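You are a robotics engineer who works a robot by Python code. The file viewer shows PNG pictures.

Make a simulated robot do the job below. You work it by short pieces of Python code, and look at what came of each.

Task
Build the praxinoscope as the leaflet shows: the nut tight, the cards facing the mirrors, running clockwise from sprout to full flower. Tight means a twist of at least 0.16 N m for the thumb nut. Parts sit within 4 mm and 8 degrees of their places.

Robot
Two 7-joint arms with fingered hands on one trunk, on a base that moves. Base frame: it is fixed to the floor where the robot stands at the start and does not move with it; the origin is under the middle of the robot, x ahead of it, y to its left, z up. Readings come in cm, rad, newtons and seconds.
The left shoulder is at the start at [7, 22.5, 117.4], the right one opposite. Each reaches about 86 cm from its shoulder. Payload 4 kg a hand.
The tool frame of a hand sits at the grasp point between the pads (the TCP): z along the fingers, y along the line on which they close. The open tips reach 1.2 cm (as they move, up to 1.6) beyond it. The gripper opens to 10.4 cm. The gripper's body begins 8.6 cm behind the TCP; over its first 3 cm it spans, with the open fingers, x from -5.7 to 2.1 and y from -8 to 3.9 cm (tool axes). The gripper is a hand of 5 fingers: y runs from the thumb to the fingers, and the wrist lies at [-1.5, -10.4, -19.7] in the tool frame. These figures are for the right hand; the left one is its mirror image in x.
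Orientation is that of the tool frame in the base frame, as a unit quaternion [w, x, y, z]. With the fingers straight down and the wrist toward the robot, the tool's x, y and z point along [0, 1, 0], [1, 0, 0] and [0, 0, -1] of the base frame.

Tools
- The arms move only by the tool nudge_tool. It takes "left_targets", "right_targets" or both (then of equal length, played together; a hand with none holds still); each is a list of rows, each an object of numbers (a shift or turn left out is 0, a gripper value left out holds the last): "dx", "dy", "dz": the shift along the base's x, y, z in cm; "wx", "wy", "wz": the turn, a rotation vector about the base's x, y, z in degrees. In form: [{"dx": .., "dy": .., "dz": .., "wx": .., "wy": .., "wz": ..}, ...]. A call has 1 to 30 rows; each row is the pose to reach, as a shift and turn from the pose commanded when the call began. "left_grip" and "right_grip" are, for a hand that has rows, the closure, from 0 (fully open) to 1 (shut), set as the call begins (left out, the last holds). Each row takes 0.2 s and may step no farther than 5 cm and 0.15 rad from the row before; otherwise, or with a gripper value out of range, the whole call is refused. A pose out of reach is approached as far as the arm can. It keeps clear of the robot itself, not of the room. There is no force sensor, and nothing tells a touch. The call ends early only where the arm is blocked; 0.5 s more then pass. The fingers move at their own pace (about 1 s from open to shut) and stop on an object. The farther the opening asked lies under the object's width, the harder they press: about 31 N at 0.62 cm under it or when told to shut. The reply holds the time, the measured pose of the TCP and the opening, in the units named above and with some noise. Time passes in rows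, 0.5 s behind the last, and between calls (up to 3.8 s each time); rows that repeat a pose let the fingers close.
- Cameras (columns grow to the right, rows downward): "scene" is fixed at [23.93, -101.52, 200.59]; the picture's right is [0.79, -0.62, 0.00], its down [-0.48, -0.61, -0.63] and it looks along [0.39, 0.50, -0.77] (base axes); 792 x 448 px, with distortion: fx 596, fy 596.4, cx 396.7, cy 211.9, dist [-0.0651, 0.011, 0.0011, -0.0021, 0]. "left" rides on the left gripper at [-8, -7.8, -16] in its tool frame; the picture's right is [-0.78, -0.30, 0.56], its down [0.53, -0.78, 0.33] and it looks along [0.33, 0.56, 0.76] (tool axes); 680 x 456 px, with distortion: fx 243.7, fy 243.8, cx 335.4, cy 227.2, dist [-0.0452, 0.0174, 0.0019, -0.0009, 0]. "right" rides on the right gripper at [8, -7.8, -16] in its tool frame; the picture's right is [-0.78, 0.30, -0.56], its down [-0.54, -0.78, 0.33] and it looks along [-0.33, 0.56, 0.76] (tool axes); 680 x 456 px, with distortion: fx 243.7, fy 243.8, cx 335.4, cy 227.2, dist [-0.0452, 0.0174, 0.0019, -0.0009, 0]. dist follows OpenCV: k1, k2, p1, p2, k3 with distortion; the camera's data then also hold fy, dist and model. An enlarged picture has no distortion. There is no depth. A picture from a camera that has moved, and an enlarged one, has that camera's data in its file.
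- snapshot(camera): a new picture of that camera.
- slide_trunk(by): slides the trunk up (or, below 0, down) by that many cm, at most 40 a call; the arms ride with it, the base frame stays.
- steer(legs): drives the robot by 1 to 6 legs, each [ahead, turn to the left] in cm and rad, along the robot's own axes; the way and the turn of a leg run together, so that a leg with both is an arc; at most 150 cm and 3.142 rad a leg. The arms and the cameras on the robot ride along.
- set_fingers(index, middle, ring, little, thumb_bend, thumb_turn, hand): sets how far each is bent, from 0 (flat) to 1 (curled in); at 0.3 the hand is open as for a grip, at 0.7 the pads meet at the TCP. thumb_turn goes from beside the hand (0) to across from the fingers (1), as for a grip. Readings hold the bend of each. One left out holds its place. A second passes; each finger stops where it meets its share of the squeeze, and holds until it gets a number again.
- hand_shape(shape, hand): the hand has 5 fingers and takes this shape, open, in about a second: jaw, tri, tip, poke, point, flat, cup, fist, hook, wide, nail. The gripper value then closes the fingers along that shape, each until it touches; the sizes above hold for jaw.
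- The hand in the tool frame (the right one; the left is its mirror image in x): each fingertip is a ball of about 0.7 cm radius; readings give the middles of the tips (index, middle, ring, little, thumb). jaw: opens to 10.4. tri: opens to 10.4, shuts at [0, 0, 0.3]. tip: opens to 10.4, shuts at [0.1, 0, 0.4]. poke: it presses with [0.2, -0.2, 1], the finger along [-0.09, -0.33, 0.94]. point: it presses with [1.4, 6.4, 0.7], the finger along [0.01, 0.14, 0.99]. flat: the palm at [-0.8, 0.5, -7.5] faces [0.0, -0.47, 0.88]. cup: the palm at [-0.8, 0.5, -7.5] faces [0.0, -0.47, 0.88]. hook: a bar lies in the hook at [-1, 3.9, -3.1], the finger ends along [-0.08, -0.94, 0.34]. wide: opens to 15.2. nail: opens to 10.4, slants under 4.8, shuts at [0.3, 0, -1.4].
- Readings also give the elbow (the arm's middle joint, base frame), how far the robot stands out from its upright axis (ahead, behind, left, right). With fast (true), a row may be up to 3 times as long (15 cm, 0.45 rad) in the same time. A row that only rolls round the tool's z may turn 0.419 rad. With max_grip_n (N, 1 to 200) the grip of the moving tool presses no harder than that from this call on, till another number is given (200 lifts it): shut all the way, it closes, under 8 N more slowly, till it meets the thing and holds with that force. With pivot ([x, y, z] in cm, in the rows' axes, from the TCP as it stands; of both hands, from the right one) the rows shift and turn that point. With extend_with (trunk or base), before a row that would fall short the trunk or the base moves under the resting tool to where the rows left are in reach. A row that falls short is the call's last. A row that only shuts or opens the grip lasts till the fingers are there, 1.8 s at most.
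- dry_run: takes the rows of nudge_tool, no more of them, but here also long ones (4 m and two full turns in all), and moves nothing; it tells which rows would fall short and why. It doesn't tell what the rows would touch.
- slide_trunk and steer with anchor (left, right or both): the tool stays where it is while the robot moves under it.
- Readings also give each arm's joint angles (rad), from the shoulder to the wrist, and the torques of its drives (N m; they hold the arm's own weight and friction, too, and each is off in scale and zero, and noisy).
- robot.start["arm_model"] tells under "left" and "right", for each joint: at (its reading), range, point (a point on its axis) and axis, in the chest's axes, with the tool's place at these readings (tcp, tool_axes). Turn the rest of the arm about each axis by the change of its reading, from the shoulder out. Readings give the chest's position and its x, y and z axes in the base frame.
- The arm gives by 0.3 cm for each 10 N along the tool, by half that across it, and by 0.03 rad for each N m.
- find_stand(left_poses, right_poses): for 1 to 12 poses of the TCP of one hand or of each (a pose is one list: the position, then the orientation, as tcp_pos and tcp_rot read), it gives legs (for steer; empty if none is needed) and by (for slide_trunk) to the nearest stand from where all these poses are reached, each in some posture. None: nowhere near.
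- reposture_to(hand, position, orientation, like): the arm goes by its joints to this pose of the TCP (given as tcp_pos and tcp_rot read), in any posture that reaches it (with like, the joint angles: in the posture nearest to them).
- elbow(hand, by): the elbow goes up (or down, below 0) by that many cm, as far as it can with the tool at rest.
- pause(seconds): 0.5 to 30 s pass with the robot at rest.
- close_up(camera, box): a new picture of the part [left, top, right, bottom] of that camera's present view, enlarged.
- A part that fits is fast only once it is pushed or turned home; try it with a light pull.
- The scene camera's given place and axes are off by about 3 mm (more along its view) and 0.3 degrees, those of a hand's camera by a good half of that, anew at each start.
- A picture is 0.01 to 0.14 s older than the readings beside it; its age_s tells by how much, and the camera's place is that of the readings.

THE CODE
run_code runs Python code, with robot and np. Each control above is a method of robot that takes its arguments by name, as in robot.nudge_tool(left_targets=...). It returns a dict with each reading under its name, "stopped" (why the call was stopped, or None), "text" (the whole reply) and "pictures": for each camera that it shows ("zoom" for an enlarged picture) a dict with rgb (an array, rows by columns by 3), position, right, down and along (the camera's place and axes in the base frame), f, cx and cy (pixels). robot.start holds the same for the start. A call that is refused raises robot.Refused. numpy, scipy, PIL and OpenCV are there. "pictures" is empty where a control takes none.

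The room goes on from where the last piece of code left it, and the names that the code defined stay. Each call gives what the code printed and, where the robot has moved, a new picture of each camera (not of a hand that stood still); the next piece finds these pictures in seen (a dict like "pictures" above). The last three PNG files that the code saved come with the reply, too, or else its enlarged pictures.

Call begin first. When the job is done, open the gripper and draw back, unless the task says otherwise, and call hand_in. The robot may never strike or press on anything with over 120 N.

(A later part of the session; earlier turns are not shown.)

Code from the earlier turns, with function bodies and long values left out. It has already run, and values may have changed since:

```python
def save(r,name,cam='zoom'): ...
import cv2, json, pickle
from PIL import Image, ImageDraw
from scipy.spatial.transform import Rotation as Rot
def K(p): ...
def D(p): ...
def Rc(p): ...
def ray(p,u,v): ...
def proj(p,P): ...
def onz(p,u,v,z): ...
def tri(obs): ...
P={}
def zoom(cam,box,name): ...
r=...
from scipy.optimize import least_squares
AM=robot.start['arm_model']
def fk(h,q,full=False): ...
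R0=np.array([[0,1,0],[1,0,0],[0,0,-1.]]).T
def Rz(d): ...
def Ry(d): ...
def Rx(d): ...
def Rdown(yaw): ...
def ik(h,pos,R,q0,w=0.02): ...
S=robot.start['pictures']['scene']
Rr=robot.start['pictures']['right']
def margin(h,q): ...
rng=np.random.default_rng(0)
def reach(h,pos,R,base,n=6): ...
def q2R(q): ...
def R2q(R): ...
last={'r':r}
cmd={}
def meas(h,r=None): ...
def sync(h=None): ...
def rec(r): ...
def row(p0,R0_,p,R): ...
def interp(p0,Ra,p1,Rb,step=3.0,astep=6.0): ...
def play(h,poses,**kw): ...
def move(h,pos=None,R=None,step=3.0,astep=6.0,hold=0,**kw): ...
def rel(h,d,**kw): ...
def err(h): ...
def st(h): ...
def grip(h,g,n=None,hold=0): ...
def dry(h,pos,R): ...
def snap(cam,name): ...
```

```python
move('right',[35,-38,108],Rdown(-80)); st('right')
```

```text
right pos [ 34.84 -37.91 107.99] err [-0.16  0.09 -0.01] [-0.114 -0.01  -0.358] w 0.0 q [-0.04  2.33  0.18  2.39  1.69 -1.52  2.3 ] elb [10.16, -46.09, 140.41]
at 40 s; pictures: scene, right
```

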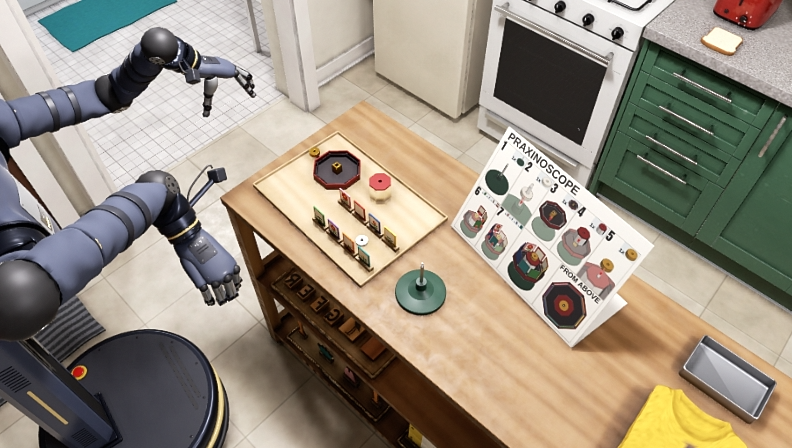

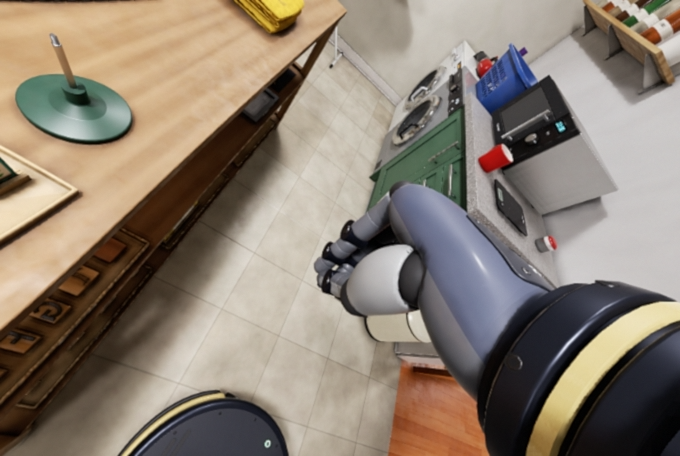

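```python
p=seen['right']
for uv in [(377,340),(372,180),(400,365),(385,455)]: print(onz(p,*uv,0))
move('right',[40,-38,110],Rdown(0)); st('right')
r=rec(robot.steer(legs=[[0,-1.10],[42,0],[0,1.16]])); print(r['text']); sync()
```

```text
[-59.339 -83.369   0.   ]
[  -2.522 -190.429    0.   ]
[-83.166 -79.835  -0.   ]
[-89.317 -34.647   0.   ]
right pos [ 40.01 -38.05 109.96] err [ 0.01 -0.05 -0.04] [ 0.324 -0.162 -0.162] w 0.0 q [ 0.65  1.92 -0.36  2.27  1.64 -1.08  0.62] elb [1.84, -53.78, 127.25]
clock: 51.8
left_tcp_pos: [76.59, -30.4, 109.13]
left_tcp_rot: [0.0, 0.7, 0.714, 0.001]
left_grip_width: 10.36
left_shape: jaw
left_bend: [0.3, 0.3, 0.3, 0.3, 0.3, 0.97]
left_fingertips: [[-0.63, 5.77, 0.32], [1.09, 5.97, 0.4], [2.82, 5.92, -0.02], [4.37, 5.74, -1.94], [0.08, -5.87, 0.21]]
left_joint angles: [1.222, 0.236, -0.728, 1.724, 0.588, -1.979, 0.827]
left_joint torques: [16.92, -0.6, 5.34, 2.21, -0.62, 0.59, -0.11]
left_elbow: [55.88, -8.52, 108.02]
right_tcp_pos: [58.94, -75.41, 110.06]
right_tcp_rot: [0.001, 0.703, 0.711, 0.001]
right_grip_width: 0.0
right_shape: jaw
right_bend: [0.7, 0.71, 0.71, 0.71, 0.7, 1.0]
right_fingertips: [[0.59, 0.32, 0.45], [-1.08, 0.17, 0.3], [-2.71, 0.36, 0.06], [-4.18, 0.55, -1.15], [0.03, -0.4, 0.14]]
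right_joint angles: [0.642, 1.925, -0.351, 2.269, 1.63, -1.08, 0.627]
right_joint torques: [3.3, 13.44, 7.81, -2.18, -0.32, 0.65, 0.02]
right_elbow: [21.42, -91.56, 127.47]
trunk travel left (down, up): [-67.0, 27.0]
robot x, y, heading: [18.05, -38.06, 0.021]
stands out: [65.9, 27.0, 36.0, 61.5]
chest position: [18.42, -38.16, 117.45]
chest axes: [[0.9999, 0.0168, -0.0001], [-0.0168, 0.9999, 0.0003], [0.0001, -0.0003, 1.0]]
at 52 s; pictures: scene, right, left
```

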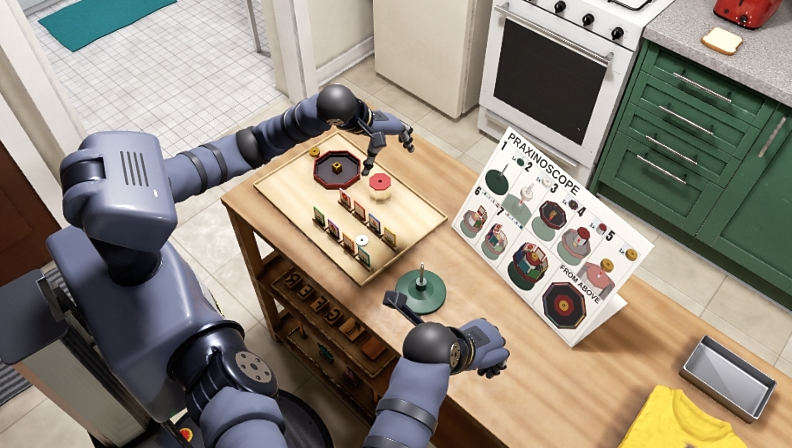

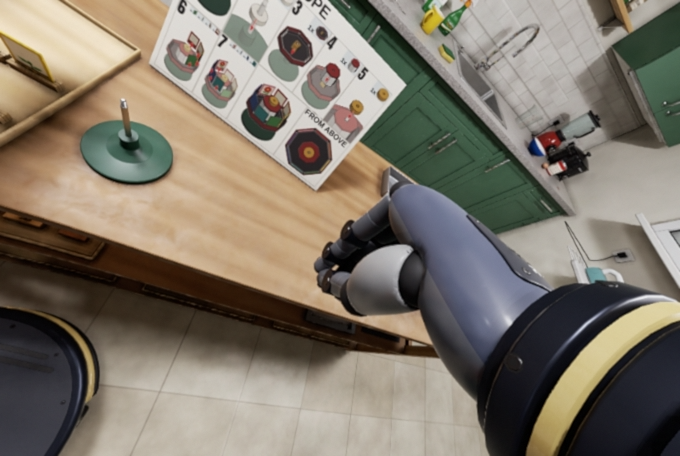

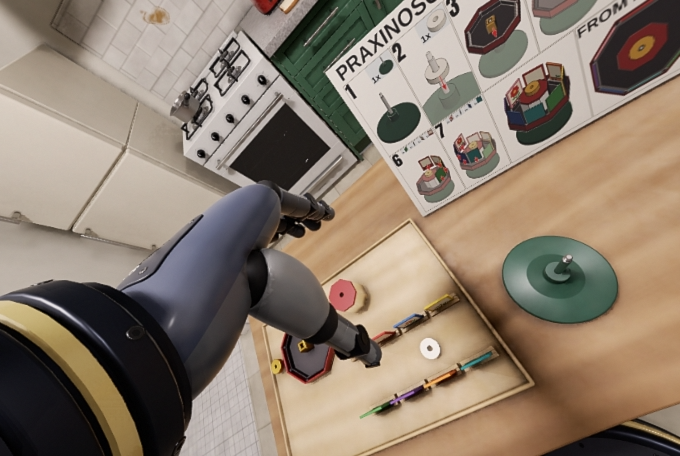

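```python
zoom('left',[410,0,620,130],'a'); zoom('left',[400,90,520,210],'b'); zoom('left',[480,20,680,150],'c')
```

```text
at 52 s; pictures: a.png, b.png, c.png
```

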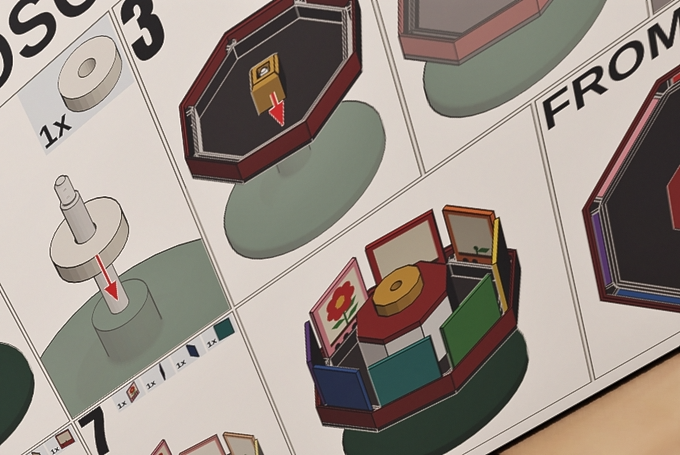

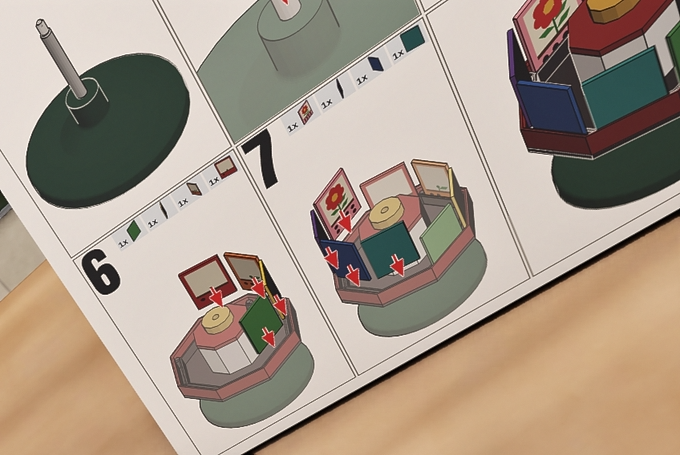

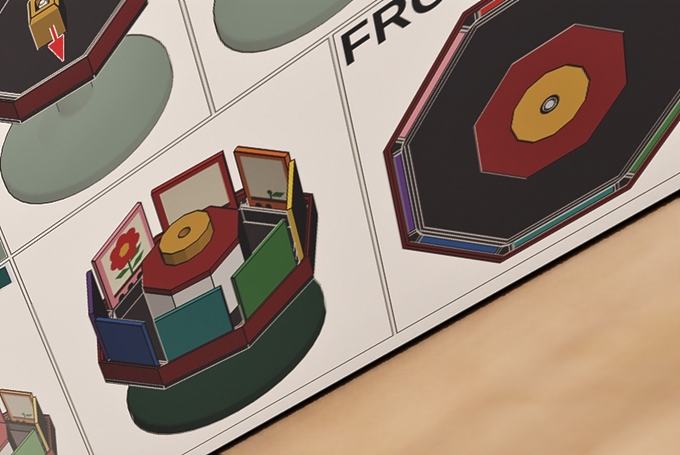

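```python
r=rec(robot.slide_trunk(by=10)); sync()
move('left',[70,-25,106],Rdown(-10)); st('left')
r=rec(robot.elbow(hand='left',by=15)); st('left'); st('right'); print(r['chest position'])
```

```text
left pos [ 70.1  -25.   106.15] err [0.1  0.   0.15] [-0.014 -0.162  0.096] w 10.37 q [ 0.95  0.64 -0.89  2.09  0.71 -1.64  0.87] elb [47.42, 3.69, 112.63]
left pos [ 70.12 -25.02 106.05] err [ 0.12 -0.02  0.05] [-0.014 -0.161 -0.462] w 10.37 q [ 1.58  0.8  -1.64  2.09  0.94 -1.24  1.21] elb [49.28, 7.49, 127.63]
right pos [ 59.03 -75.31 119.93] err [-0.08  0.2   0.  ] [0. 0. 0.] w 0.0 q [ 0.64  1.92 -0.35  2.27  1.62 -1.08  0.63] elb [21.42, -91.56, 137.5]
[18.42, -37.95, 127.51]
at 57 s; pictures: scene, right, left
```

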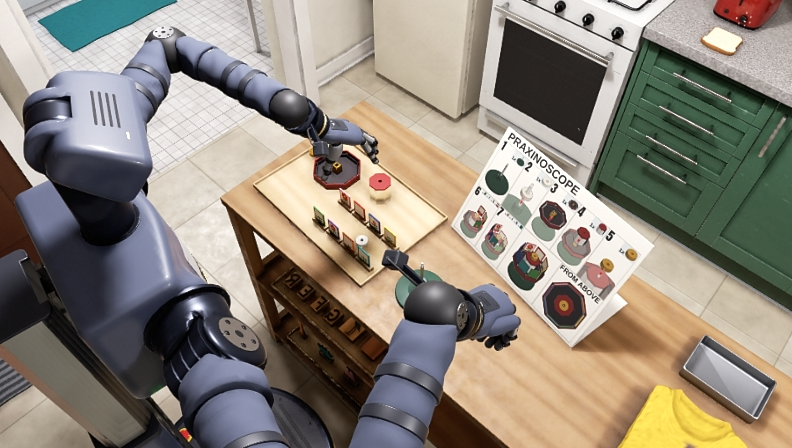

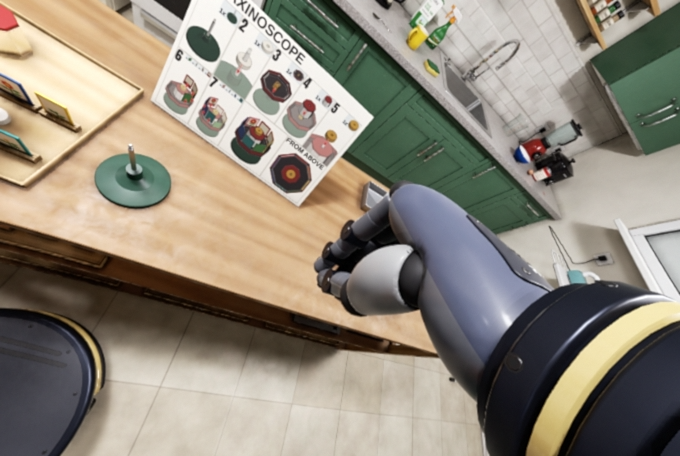

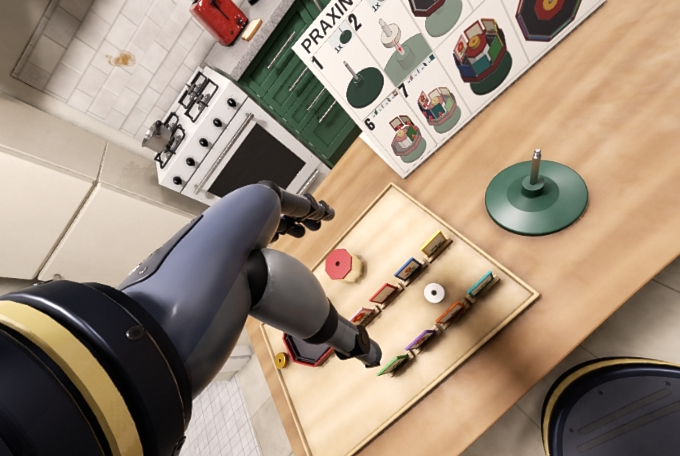

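```python
CORR={'left':(np.zeros(3),np.zeros(3)),'right':(np.zeros(3),np.zeros(3)),'scene':(np.zeros(3),np.zeros(3))}
def fix(p,c=None):
    w,t=CORR[p['cam']] if c is None else c
    q=dict(p); R=np.array(p['R0']); 
    u,_,vt=np.linalg.svd(R); R=u@vt
    q['position']=np.array(p['pos0'])+R.T@t
    Rn=Rot.from_rotvec(w).as_matrix()@R
    q['right'],q['down'],q['along']=Rn
    return q
def tag(p,cam):
    p=dict(p); p['cam']=cam; p['pos0']=np.array(p['position'],float); p['R0']=Rc(p); return fix(p)
def snap(cam,name=None):
    p=tag(robot.snapshot(camera=cam)['pictures'][cam],cam)
    if name: P[name]=p; Image.fromarray(np.asarray(p['rgb']).astype(np.uint8)).save(name+'.png')
    return p
def zoom(cam,box,name=None):
    p=tag(robot.close_up(camera=cam,box=[int(round(b)) for b in box])['pictures']['zoom'],cam)
    if name: P[name]=p; Image.fromarray(np.asarray(p['rgb']).astype(np.uint8)).save(name+'.png')
    return p
def look(cam,pt,size,name=None,full=None):
    f=full or snap(cam); H,W=f['rgb'].shape[:2]
    pt=np.array(pt,float); dep=(pt-f['position'])@f['along']
    if dep<1: return None
    u,v=proj(f,pt)[0]
    if not(0<u<W and 0<v<H): return None
    hh=min(max(size*f['f']/dep/2,H/12),H/2); hw=hh*W/H
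    u=np.clip(u,hw,W-hw); v=np.clip(v,hh,H-hh)
    return zoom(cam,[u-hw,v-hh,u+hw,v+hh],name)
CAL=[]
def calshots(cam):
    f=snap(cam); d={'cam':cam,'full':f}
    for k,pt,sz in [('leaf',[98,-47,90],26),('leaf2',[98,-68,90],26),('washer',[71,-27,81.5],6),('prism',[84.4,-17,85],8),('stand',[74,-47,86],14)]:
        d[k]=look(cam,pt,sz,full=f)
    CAL.append(d); return d
poses=[([70,-25,106],Rdown(-10)),([64,-22,100],Rdown(12)),([70,-22,100],Rz(-20)@Ry(-25)@R0),([72,-28,100],Rdown(-45)),([74,-36,102],Rdown(-75)),([72,-34,104],Rz(-50)@Rx(-25)@R0),([70,-30,102],Rz(-35)@Rx(22)@R0),([76,-40,104],Rz(-25)@Ry(12)@R0)]
for p_,R_ in poses:
    t=dry('left',p_,R_)
    if 'every row' not in t: print('skip',p_,t); continue
    move('left',p_,R_,hold=2); st('left'); d=calshots('left'); print([k for k in d if d[k] is not None], last['r']['chest position'])
def sheet(ps,name,cols=3,sc=0.5):
    ims=[cv2.resize(np.asarray(p['rgb'] if isinstance(p,dict) else p).astype(np.uint8),(int(680*sc),int(456*sc)),interpolation=cv2.INTER_AREA) for p in ps if p is not None]
    while len(ims)%cols: ims.append(np.zeros_like(ims[0]))
    Image.fromarray(np.vstack([np.hstack(ims[i:i+cols]) for i in range(0,len(ims),cols)])).save(name+'.png')
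sheet([d['full'] for d in CAL],'a'); sheet([d['leaf'] for d in CAL],'b'); sheet([d['washer'] for d in CAL],'c')
```

```text
left pos [ 70.12 -25.03 106.05] err [ 0.12 -0.03  0.05] [-0.014 -0.161 -0.462] w 10.37 q [ 1.58  0.8  -1.64  2.09  0.94 -1.24  1.21] elb [49.01, 7.36, 127.57]
['cam', 'full', 'leaf', 'washer', 'prism', 'stand'] [18.43, -37.96, 127.5]
left pos [ 64.26 -22.06 100.1 ] err [ 0.26 -0.06  0.1 ] [-0.144 -0.178 -0.071] w 10.37 q [ 1.46  0.82 -1.74  2.28  0.7  -1.52  1.74] elb [48.31, 7.8, 124.38]
['cam', 'full', 'washer', 'prism', 'stand'] [18.42, -38.05, 127.55]
left pos [ 70.   -21.98 100.22] err [0.   0.02 0.22] [-0.049  0.031 -0.452] w 10.37 q [ 1.35  1.06 -1.84  2.22  0.03 -0.81  1.52] elb [41.66, 12.56, 123.16]
['cam', 'full', 'leaf', 'leaf2', 'washer', 'prism', 'stand'] [18.49, -38.0, 127.48]
left pos [ 72.01 -28.    99.92] err [ 0.01  0.   -0.08] [0.212 0.088 0.028] w 10.37 q [ 1.84  0.67 -2.16  1.86  1.3  -0.52  0.56] elb [50.82, 3.98, 133.37]
['cam', 'full', 'leaf', 'leaf2', 'washer', 'prism', 'stand'] [18.3, -38.07, 127.34]
left pos [ 73.95 -35.88 102.12] err [-0.05  0.12  0.12] [ 0.197  0.257 -0.295] w 10.37 q [ 1.66  0.48 -1.87  1.52  1.96 -0.72 -0.48] elb [54.98, -1.21, 129.28]
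['cam', 'full', 'leaf', 'leaf2', 'washer', 'stand'] [18.29, -38.25, 127.39]
left pos [ 72.09 -33.89 104.06] err [0.09 0.11 0.06] [-0.189 -0.011 -0.311] w 10.37 q [ 1.63  0.62 -1.85  1.56  2.15 -0.7  -0.13] elb [52.55, 2.69, 128.95]
['cam', 'full', 'leaf', 'leaf2', 'washer', 'prism', 'stand'] [18.38, -37.98, 127.49]
left pos [ 69.89 -29.98 102.18] err [-0.11  0.02  0.18] [ 0.027  0.179 -0.011] w 10.37 q [ 1.93  0.43 -2.19  2.07  0.79 -1.02  1.23] elb [53.69, -2.64, 136.77]
['cam', 'full', 'leaf', 'leaf2', 'washer', 'prism', 'stand'] [18.33, -38.09, 127.46]
left pos [ 76.26 -40.03 104.05] err [ 0.26 -0.03  0.05] [ 0.284  0.342 -0.414] w 10.37 q [ 1.82  0.2  -1.98  1.44  1.54 -0.94  0.83] elb [56.77, -9.89, 134.58]
['cam', 'full', 'leaf', 'leaf2', 'washer', 'prism', 'stand'] [18.35, -38.14, 127.46]
at 70 s; pictures: scene, left, a.png, b.png, c.png
```

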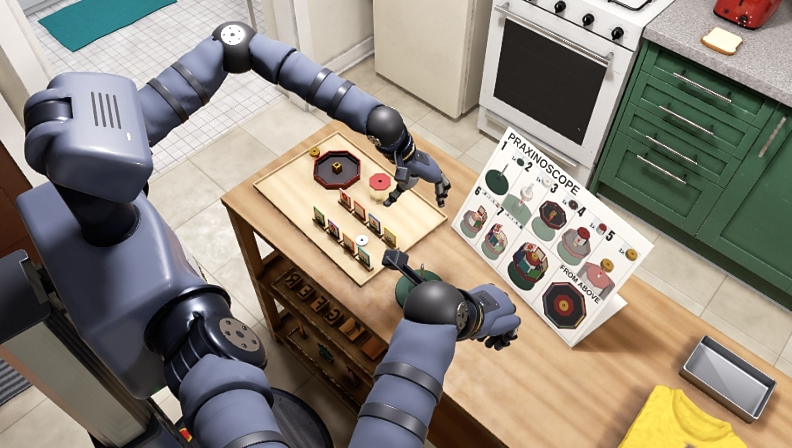

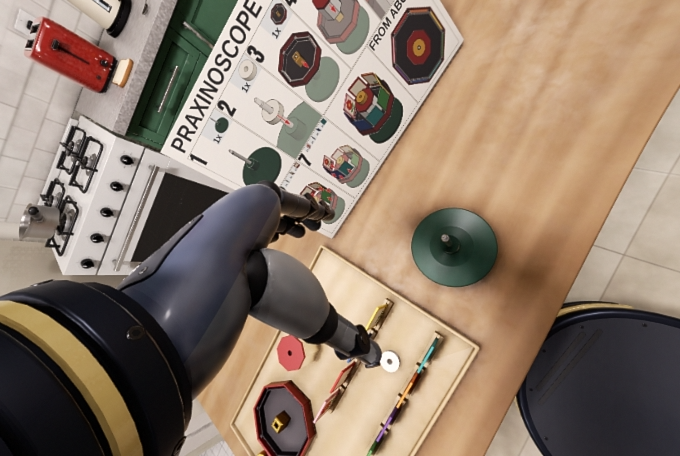

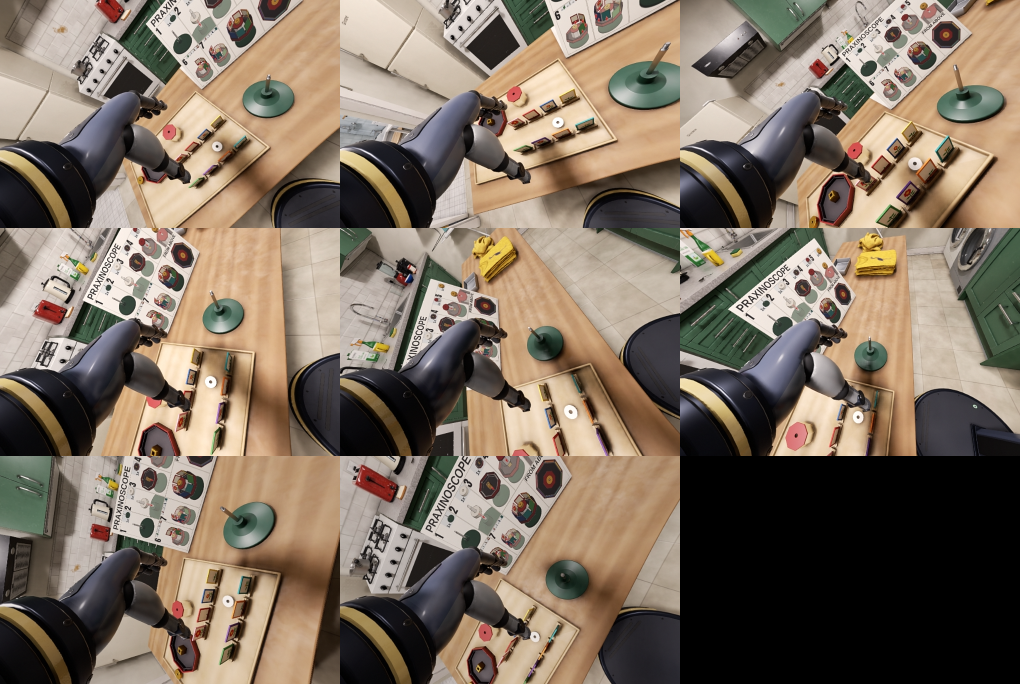

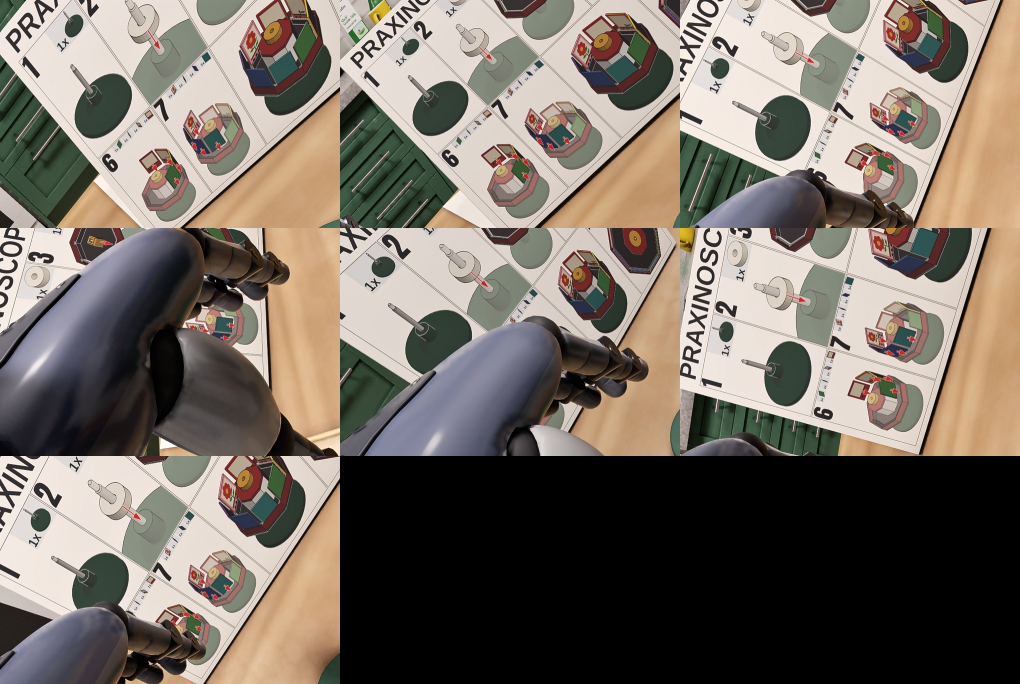

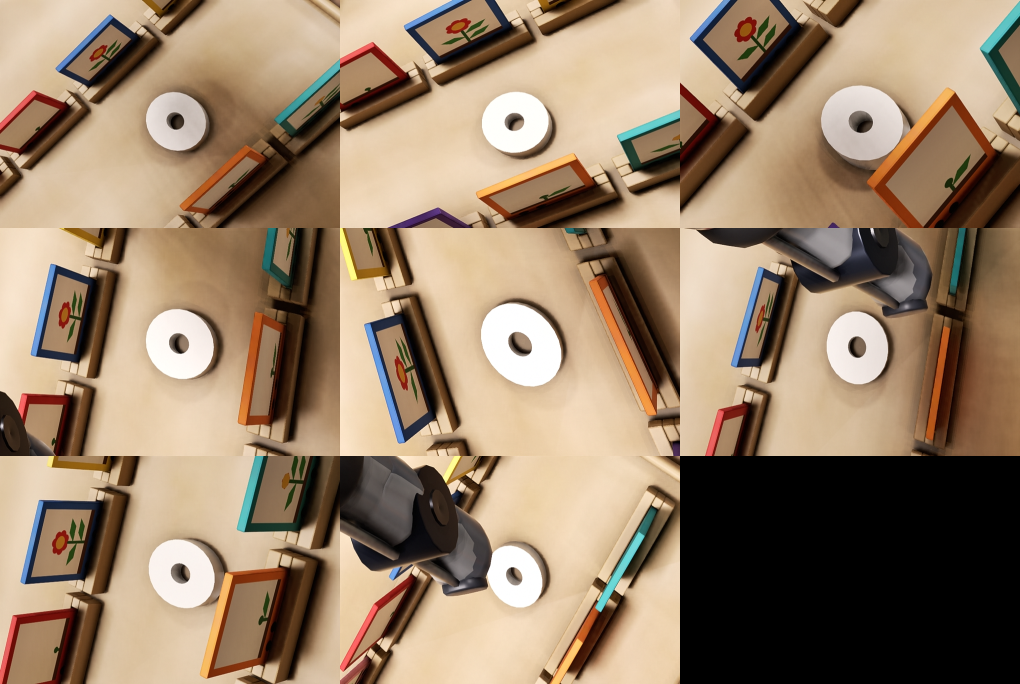

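```python
move('left',[66,-2,106],Rdown(-10)); st('left')
move('right',[52,-78,112],Rdown(20))
calshots('scene')
poses=[([64,-64,104],Rdown(10)),([68,-56,103],Rdown(40)),([72,-50,103],Rdown(75)),([72,-52,104],Rz(50)@Rx(25)@R0),([68,-55,103],Rz(35)@Ry(-25)@R0),([70,-48,103],Rz(35)@Rx(-20)@R0),([74,-44,104],Rz(10)@Ry(12)@R0),([70,-42,101],Rdown(-15))]
for p_,R_ in poses:
    t=dry('right',p_,R_)
    if 'every row' not in t: print('skip',p_,t); continue
    move('right',p_,R_,hold=2); st('right'); d=calshots('right'); print([k for k in d if d[k] is not None], last['r']['chest position'])
sheet([d['full'] for d in CAL[8:]],'a'); sheet([d['leaf'] for d in CAL[8:]],'b'); sheet([d['washer'] for d in CAL[8:]],'c')
```

```text
left pos [ 66.03  -1.92 105.95] err [ 0.03  0.08 -0.05] [-0.249 -0.06  -0.389] w 10.37 q [ 2.05  1.47 -2.14  2.1   1.25 -0.89  0.55] elb [29.35, 17.43, 128.83]
right pos [ 63.86 -63.81 104.14] err [-0.14  0.19  0.14] [ 0.176 -0.147 -0.022] w 0.0 q [ 0.74  1.27 -0.8   2.33  0.92 -1.24  0.84] elb [34.77, -91.55, 120.25]
['cam', 'full', 'leaf', 'leaf2', 'washer', 'stand'] [18.28, -38.08, 127.43]
right pos [ 67.89 -55.75 103.12] err [-0.11  0.25  0.12] [ 0.     0.    -0.055] w 0.0 q [ 0.89  1.01 -0.9   2.09  1.14 -1.17  0.27] elb [41.72, -87.55, 116.4]
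['cam', 'full', 'leaf', 'leaf2', 'washer', 'prism', 'stand'] [18.31, -38.06, 127.41]
right pos [ 72.   -49.94 103.25] err [0.   0.06 0.25] [ 0.114 -0.015  0.182] w 0.0 q [ 1.03  0.73 -0.95  1.71  1.51 -1.27 -0.5 ] elb [48.72, -80.62, 115.1]
['cam', 'full', 'leaf', 'washer', 'prism', 'stand'] [18.32, -38.07, 127.41]
right pos [ 71.81 -51.82 103.99] err [-0.19  0.18 -0.01] [-0.039 -0.021 -0.133] w 0.0 q [ 0.98  0.79 -0.88  1.59  1.68 -1.24 -0.12] elb [47.03, -82.22, 114.96]
['cam', 'full', 'leaf', 'leaf2', 'washer', 'prism', 'stand'] [18.35, -37.98, 127.52]
right pos [ 67.73 -54.94 103.08] err [-0.27  0.06  0.08] [0.052 0.097 0.002] w 0.0 q [ 0.46  1.16 -0.72  2.26  0.67 -0.64  0.55] elb [33.97, -90.18, 115.08]
['cam', 'full', 'leaf', 'leaf2', 'washer', 'prism', 'stand'] [18.34, -38.05, 127.53]
right pos [ 69.82 -47.73 103.12] err [-0.18  0.27  0.12] [ 0.233  0.147 -0.   ] w 0.0 q [ 0.92  0.59 -1.01  2.12  0.54 -1.6   0.46] elb [49.34, -76.92, 111.21]
['cam', 'full', 'leaf', 'leaf2', 'washer', 'prism', 'stand'] [18.35, -38.09, 127.53]
right pos [ 74.06 -43.58 104.19] err [0.06 0.42 0.19] [0.069 0.067 0.026] w 0.0 q [ 1.    0.34 -0.86  1.72  0.7  -1.78  0.77] elb [53.24, -69.63, 111.37]
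['cam', 'full', 'leaf', 'leaf2', 'washer', 'prism', 'stand'] [18.39, -38.02, 127.52]
right pos [ 69.79 -41.89 101.1 ] err [-0.21  0.11  0.1 ] [-0.112 -0.23  -0.275] w 0.0 q [ 0.87  0.27 -1.01  1.94  0.27 -1.97  1.28] elb [51.39, -67.52, 107.29]
['cam', 'full', 'leaf', 'leaf2', 'washer', 'prism', 'stand'] [18.39, -38.05, 127.52]
at 89 s; pictures: scene, right, left, a.png, b.png, c.png
```

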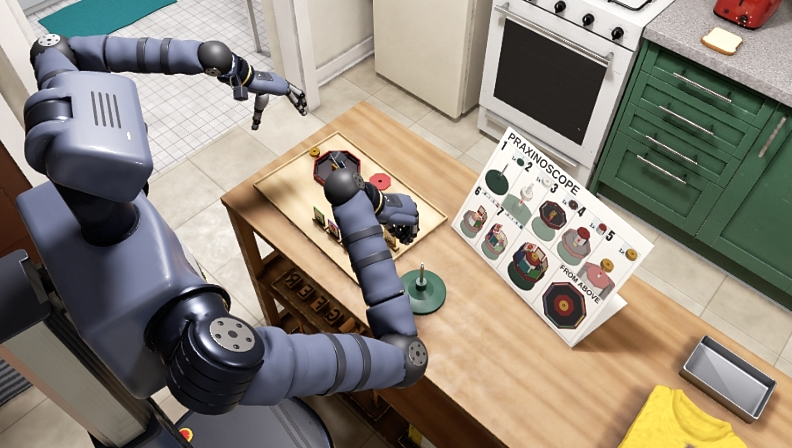

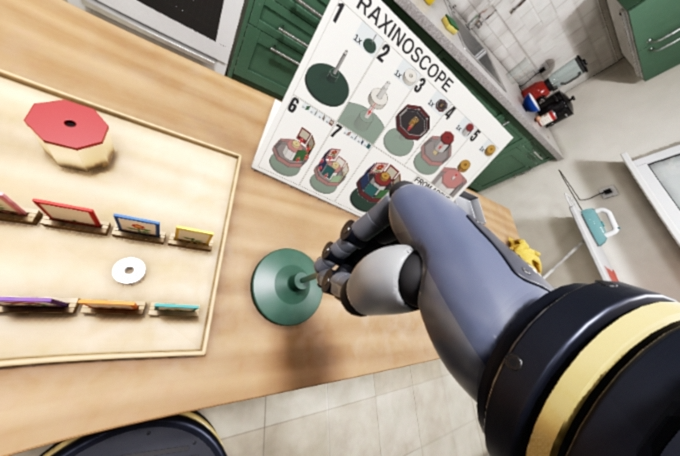

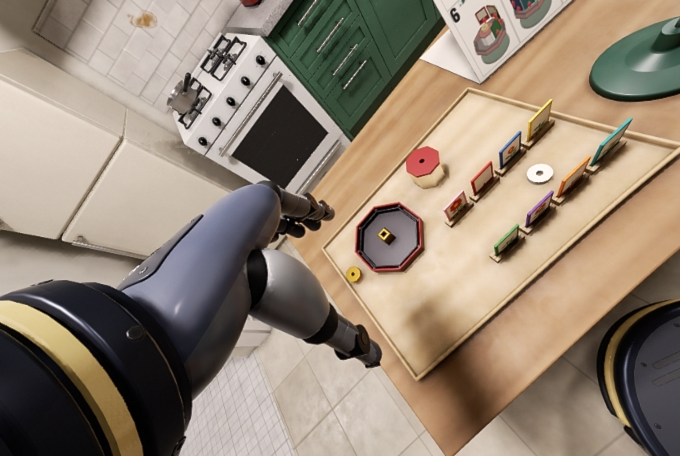

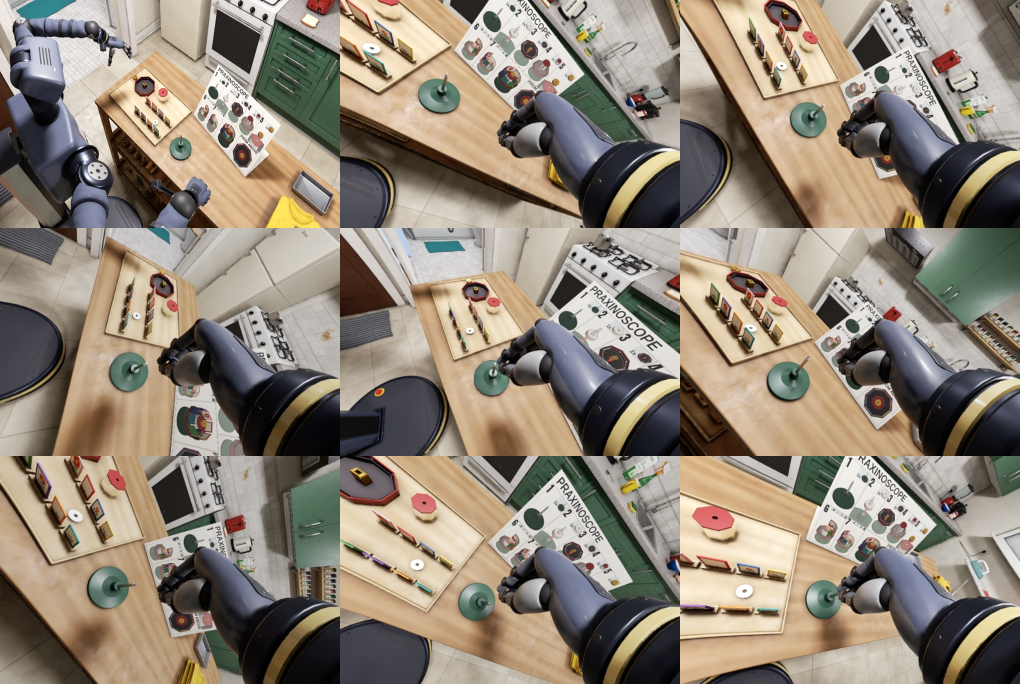

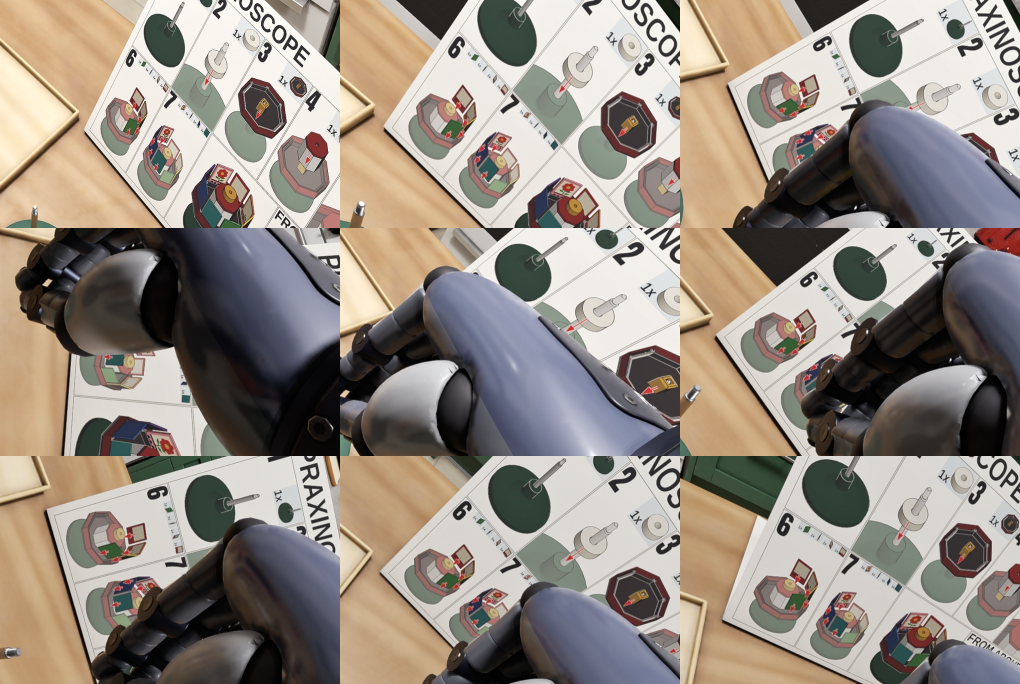

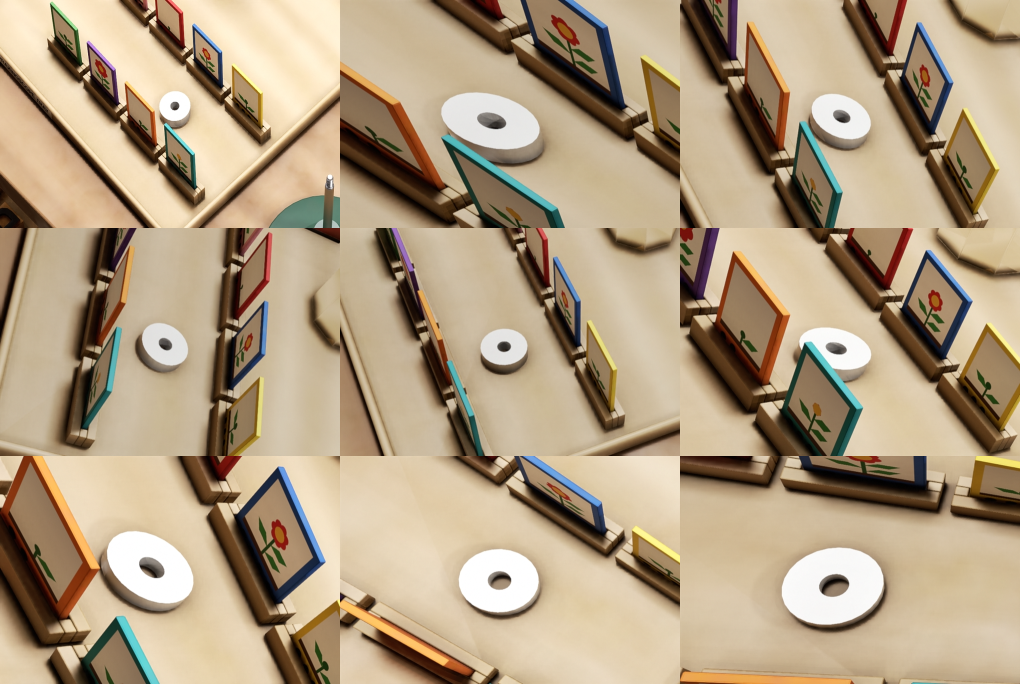

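```python
move('right',[60,-68,106],Rdown(20))
def rect(p,O,ex,ey,w,h,s):
    # plane picture: pixel (i,j) = O+ex*i/s+ey*j/s
    I,J=np.meshgrid(np.arange(int(w*s))/s,np.arange(int(h*s))/s)
    X=np.array(O)+I[...,None]*np.array(ex)+J[...,None]*np.array(ey)
    Xc=(X-p['position'])@Rc(p).T; x=Xc[...,0]/Xc[...,2]; y=Xc[...,1]/Xc[...,2]
    d=D(p); r2=x*x+y*y; k=1+d[0]*r2+d[1]*r2*r2
    xd=x*k+2*d[2]*x*y+d[3]*(r2+2*x*x); yd=y*k+d[2]*(r2+2*y*y)+2*d[3]*x*y
    u=p['f']*xd+p['cx']; v=p.get('fy',p['f'])*yd+p['cy']
    return cv2.remap(np.asarray(p['rgb']).astype(np.uint8),u.astype(np.float32),v.astype(np.float32),cv2.INTER_CUBIC)
A_=np.array([92.877,-36.383,80.008]);B_=np.array([91.461,-78.652,79.986]);C_=np.array([106.221,-79.089,106.752])
ex=(B_-A_)/np.linalg.norm(B_-A_); ey=B_-C_; ey-=ex*(ey@ex); Hh=np.linalg.norm(ey); ey/=Hh; O_=A_-ey*Hh; S_=20
sc=CAL[8]
ra=rect(sc['leaf'],O_,ex,ey,43,Hh,S_); rb=rect(sc['leaf2'],O_,ex,ey,43,Hh,S_)
g=lambda im: cv2.GaussianBlur(cv2.cvtColor(im,cv2.COLOR_RGB2GRAY).astype(np.float32),(0,0),1.0)
ok_a=cv2.erode((ra.sum(2)>0).astype(np.uint8),np.ones((61,61)))
ok_b=cv2.erode((rb.sum(2)>0).astype(np.uint8),np.ones((61,61)))
ref=np.where(ok_a[...,None]>0,ra,rb); mask=np.zeros(ref.shape[:2],np.uint8); mask[45:-45,45:-45]=1; mask&=(ok_a|ok_b)
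fe=cv2.goodFeaturesToTrack(g(ref),70,0.03,35,mask=mask,blockSize=15)[:,0].astype(int)
OBS=[]
def sub(c,i):
    d=c[i-1]-2*c[i]+c[i+1]; return i+0.5*(c[i-1]-c[i+1])/d
for ci,d in enumerate(CAL):
    for k in ['leaf','leaf2']:
        p=d[k]
        if p is None: continue
        im=rect(p,O_,ex,ey,43,Hh,S_); G=g(im); n=0
        for fi,(x,y) in enumerate(fe):
            src=ra if ok_a[y,x] else rb
            T=g(src)[y-18:y+19,x-18:x+19]; W=G[y-44:y+45,x-44:x+45]
            c=cv2.matchTemplate(W,T,cv2.TM_CCOEFF_NORMED); j,i=np.unravel_index(c.argmax(),c.shape)
            if c[j,i]>0.93 and 0<i<c.shape[1]-1 and 0<j<c.shape[0]-1:
                X=O_+ex*(x-26+sub(c[j],i))/S_+ey*(y-26+sub(c[:,i],j))/S_
                OBS.append((ci,p,'L%d'%fi,proj(p,X)[0])); n+=1
        print(ci,k,n,end='; ')
def hole(p,pt,kind):
    im=np.asarray(p['rgb']).astype(int); u,v=proj(p,pt)[0]
    if kind=='w': m=(im.min(2)>195)&(im.max(2)-im.min(2)<22)
    else: m=(im[...,0]-im[...,1]>70)&(im[...,0]>110)&(abs(im[...,1]-im[...,2])<30)
    cs,hi=cv2.findContours(m.astype(np.uint8),cv2.RETR_CCOMP,cv2.CHAIN_APPROX_NONE); best=None
    rad=0.42*p['f']/((np.array(pt)-p['position'])@p['along'])
    for c,h_ in zip(cs,hi[0] if hi is not None else []):
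        if h_[3]>=0 and len(c)>20:
            e=cv2.fitEllipse(c); a=cv2.contourArea(c)
            if 0.4<a/(np.pi*rad*rad)<2.5 and abs(a/(np.pi*e[1][0]*e[1][1]/4)-1)<0.03 and np.hypot(e[0][0]-u,e[0][1]-v)<6*rad: best=np.array(e[0])
    return best
for ci,d in enumerate(CAL):
    for k,pt,kind in [('washer',[71,-27,81.5],'w'),('prism',[84.4,-17,85],'p')]:
        if d[k] is None: continue
        c=hole(d[k],pt,kind); print(ci,k,c,end='; ')
        if c is not None: OBS.append((ci,d[k],k,c))
Image.fromarray(ref).save('a.png')
```

```text
0 leaf 37; 2 leaf 39; 2 leaf2 41; 3 leaf 37; 3 leaf2 36; 4 leaf 7; 4 leaf2 23; 5 leaf 22; 5 leaf2 34; 6 leaf 37; 6 leaf2 55; 7 leaf 34; 7 leaf2 50; 8 leaf 60; 8 leaf2 47; 9 leaf 50; 9 leaf2 35; 10 leaf 29; 10 leaf2 7; 11 leaf 12; 12 leaf 14; 12 leaf2 3; 13 leaf 19; 13 leaf2 14; 14 leaf 21; 14 leaf2 11; 15 leaf 37; 15 leaf2 16; 16 leaf 51; 16 leaf2 37; 0 washer None; 0 prism [339.783 236.432]; 1 washer [348.375 242.847]; 1 prism [336.896 232.872]; 2 washer None; 2 prism [337.286 228.595]; 3 washer [357.802 229.966]; 3 prism None; 4 washer [359.863 231.226]; 5 washer [353.861 237.208]; 5 prism [347.277 252.82 ]; 6 washer [360.824 233.919]; 6 prism [338.329 237.859]; 7 washer [348.061 239.538]; 7 prism [340.037 248.206]; 8 washer [406.91  207.314]; 8 prism [402.259 203.379]; 9 washer [302.933 240.654]; 10 washer [323.063 231.89 ]; 10 prism [324.069 218.427]; 11 washer [330.387 231.346]; 11 prism [334.27  218.325]; 12 washer [327.783 236.322]; 12 prism [321.733 224.091]; 13 washer [312.122 239.89 ]; 13 prism [322.617 217.508]; 14 washer [303.137 222.403]; 14 prism [320.477 206.734]; 15 washer [318.652 248.063]; 15 prism [303.435 231.219]; 16 washer [307.821 257.897]; 16 prism [276.125 233.852];
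at 92 s; pictures: scene, right, a.png
```

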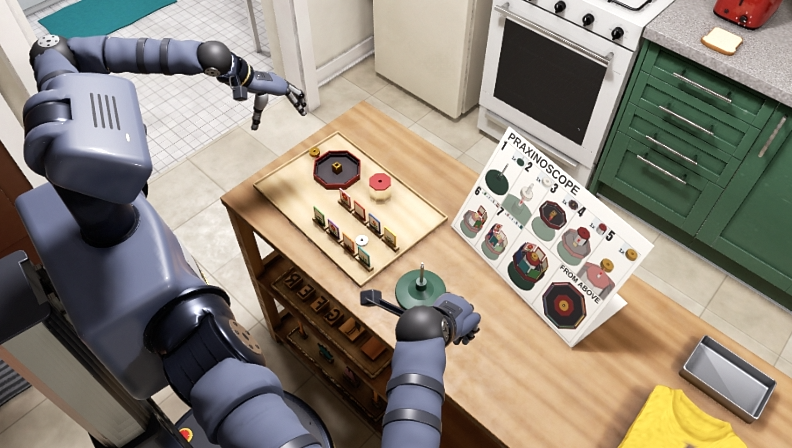

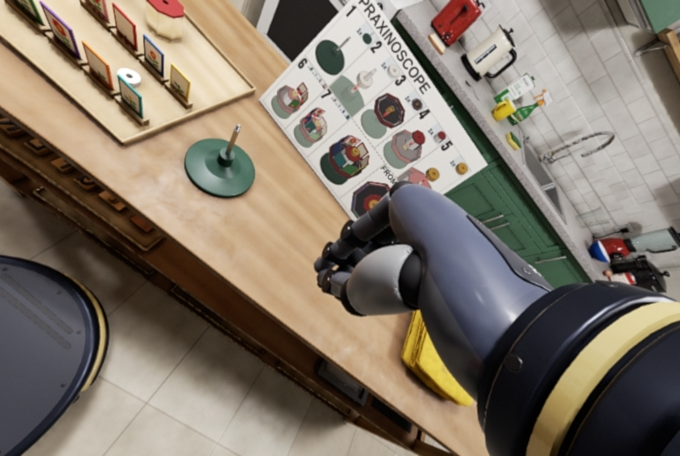

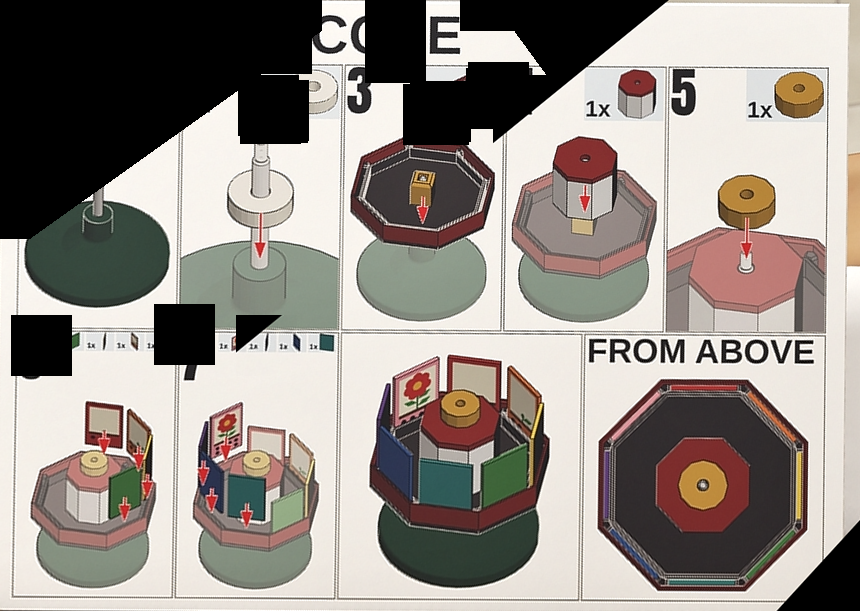

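```python
from collections import Counter
cnt=Counter((o[2]) for o in set((o[0],0,o[2]) for o in OBS))
names=[n for n,c in cnt.items() if c>=4]; ob=[o for o in OBS if o[2] in names]
X0={n:tri([(o[1],*o[3]) for o in ob if o[2]==n])[0] for n in names}
cams=['left','right','scene']
oc=np.array([cams.index(o[1]['cam']) for o in ob]); oi=np.array([names.index(o[2]) for o in ob]); ov=np.array([o[0] for o in ob])
def orth(R):
    u,_,vt=np.linalg.svd(R); return u@vt
oR=np.array([orth(o[1]['R0']) for o in ob]); oP=np.array([o[1]['pos0'] for o in ob])
oxy=np.array([[(o[3][0]-o[1]['cx'])/o[1]['f'],(o[3][1]-o[1]['cy'])/o[1]['f']] for o in ob])
ow=np.array([1. if o[2][0]=='L' else 2.5 for o in ob]); nv=len(CAL)
def resid(x,raw=False):
    c=x[:18].reshape(3,6); v=x[18:18+6*nv].reshape(nv,6); X=x[18+6*nv:].reshape(-1,3)
    Xc=np.einsum('nij,nj->ni',oR,X[oi]-oP)-c[oc,3:]-v[ov,3:]
    Xc=Rot.from_rotvec(c[oc,:3]+v[ov,:3]).apply(Xc)
    e=(Xc[:,:2]/Xc[:,2:]-oxy)*Xc[:,2:]
    if raw: return e
    return np.r_[(e*ow[:,None]/0.015).ravel(),(c[:,:3]/0.006).ravel(),(c[:,3:]/0.5).ravel(),(v[:,:3]/0.0005).ravel(),(v[:,3:]/0.02).ravel()]
x0=np.r_[np.zeros(18+6*nv),np.array([X0[n] for n in names]).ravel()]
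print('before',np.sqrt((resid(x0,True)**2).sum(1).mean()))
s=least_squares(resid,x0,loss='soft_l1',x_scale='jac',max_nfev=40)
e=resid(s.x,True); print('after',np.sqrt((e**2).sum(1).mean()),np.median(np.linalg.norm(e,axis=1)))
c=s.x[:18].reshape(3,6); print(np.degrees(c[:,:3]),c[:,3:])
v=s.x[18:18+6*nv].reshape(nv,6); print(np.c_[np.degrees(v[:,:3]),v[:,3:]])
cov=np.linalg.inv(s.jac.T@s.jac); print('sd',np.sqrt(np.diag(cov))[:18].reshape(3,6)*[57,57,57,1,1,1])
X=s.x[18+6*nv:].reshape(-1,3); print({n:X[names.index(n)] for n in ['washer','prism']})
for i,k in enumerate(cams): CORR[k]=(c[i,:3].copy(),c[i,3:].copy())
CORR['scene']=(c[2,:3]+v[8,:3],c[2,3:]+v[8,3:])
for n in ['washer','prism']: print(n,tri([(fix(o[1]),*o[3]) for o in ob if o[2]==n]))
```

```text
before 0.5239179061791325
after 0.49351789723536604 0.014690302074556617
[[-0.002  0.014 -0.001]
 [-0.017 -0.042 -0.115]
 [ 0.1    0.083  0.322]] [[-0.015  0.028  0.067]
 [ 0.1   -0.011  0.031]
 [-0.191  0.158 -0.542]]
[[ 0.017  0.031 -0.035 -0.012  0.012  0.053]
 [ 0.038  0.072  0.007 -0.035  0.01   0.215]
 [-0.016  0.017 -0.114 -0.059  0.046 -0.023]
 [ 0.032  0.025  0.001 -0.02   0.076  0.021]
 [ 0.015 -0.01   0.063  0.007  0.023  0.037]
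 [-0.005  0.024  0.016 -0.035  0.007  0.116]
 [ 0.007  0.014  0.049 -0.007  0.03   0.056]
 [-0.026 -0.029  0.016  0.04  -0.012  0.037]
 [ 0.096  0.076  0.312 -0.115  0.125 -0.413]
 [-0.015 -0.021 -0.021  0.046 -0.001 -0.022]
 [ 0.015 -0.041 -0.004  0.031  0.071 -0.17 ]
 [ 0.018  0.104  0.107 -0.029 -0.015 -0.155]
 [ 0.015 -0.026  0.026  0.021  0.009 -0.05 ]
 [-0.032 -0.031 -0.005  0.075 -0.009  0.052]
 [ 0.017 -0.021 -0.008  0.035  0.108  0.088]
 [-0.044  0.03  -0.193  0.064 -0.07   0.049]
 [-0.025 -0.048 -0.074  0.105 -0.036  0.139]]
sd [[0.043 0.044 0.043 0.053 0.048 0.056]
 [0.045 0.047 0.042 0.062 0.048 0.066]
 [0.172 0.139 0.484 0.279 0.294 0.81 ]]
{'washer': array([ 70.64 , -26.943,  81.315]), 'prism': array([ 83.846, -16.946,  85.437])}
washer (array([ 70.593, -26.954,  81.36 ]), [0.154, 0.088, 0.053, 0.055, 0.038, 0.1, 0.065, 0.033, 0.06, 0.209, 0.028, 0.101, 0.143, 0.151, 0.193])
prism (array([ 83.782, -16.962,  85.479]), [0.029, 0.14, 0.096, 0.058, 0.026, 0.094, 0.036, 0.048, 0.192, 0.022, 0.095, 0.134, 0.184, 0.198])
at 92 s; pictures: none, as the robot has not moved
```

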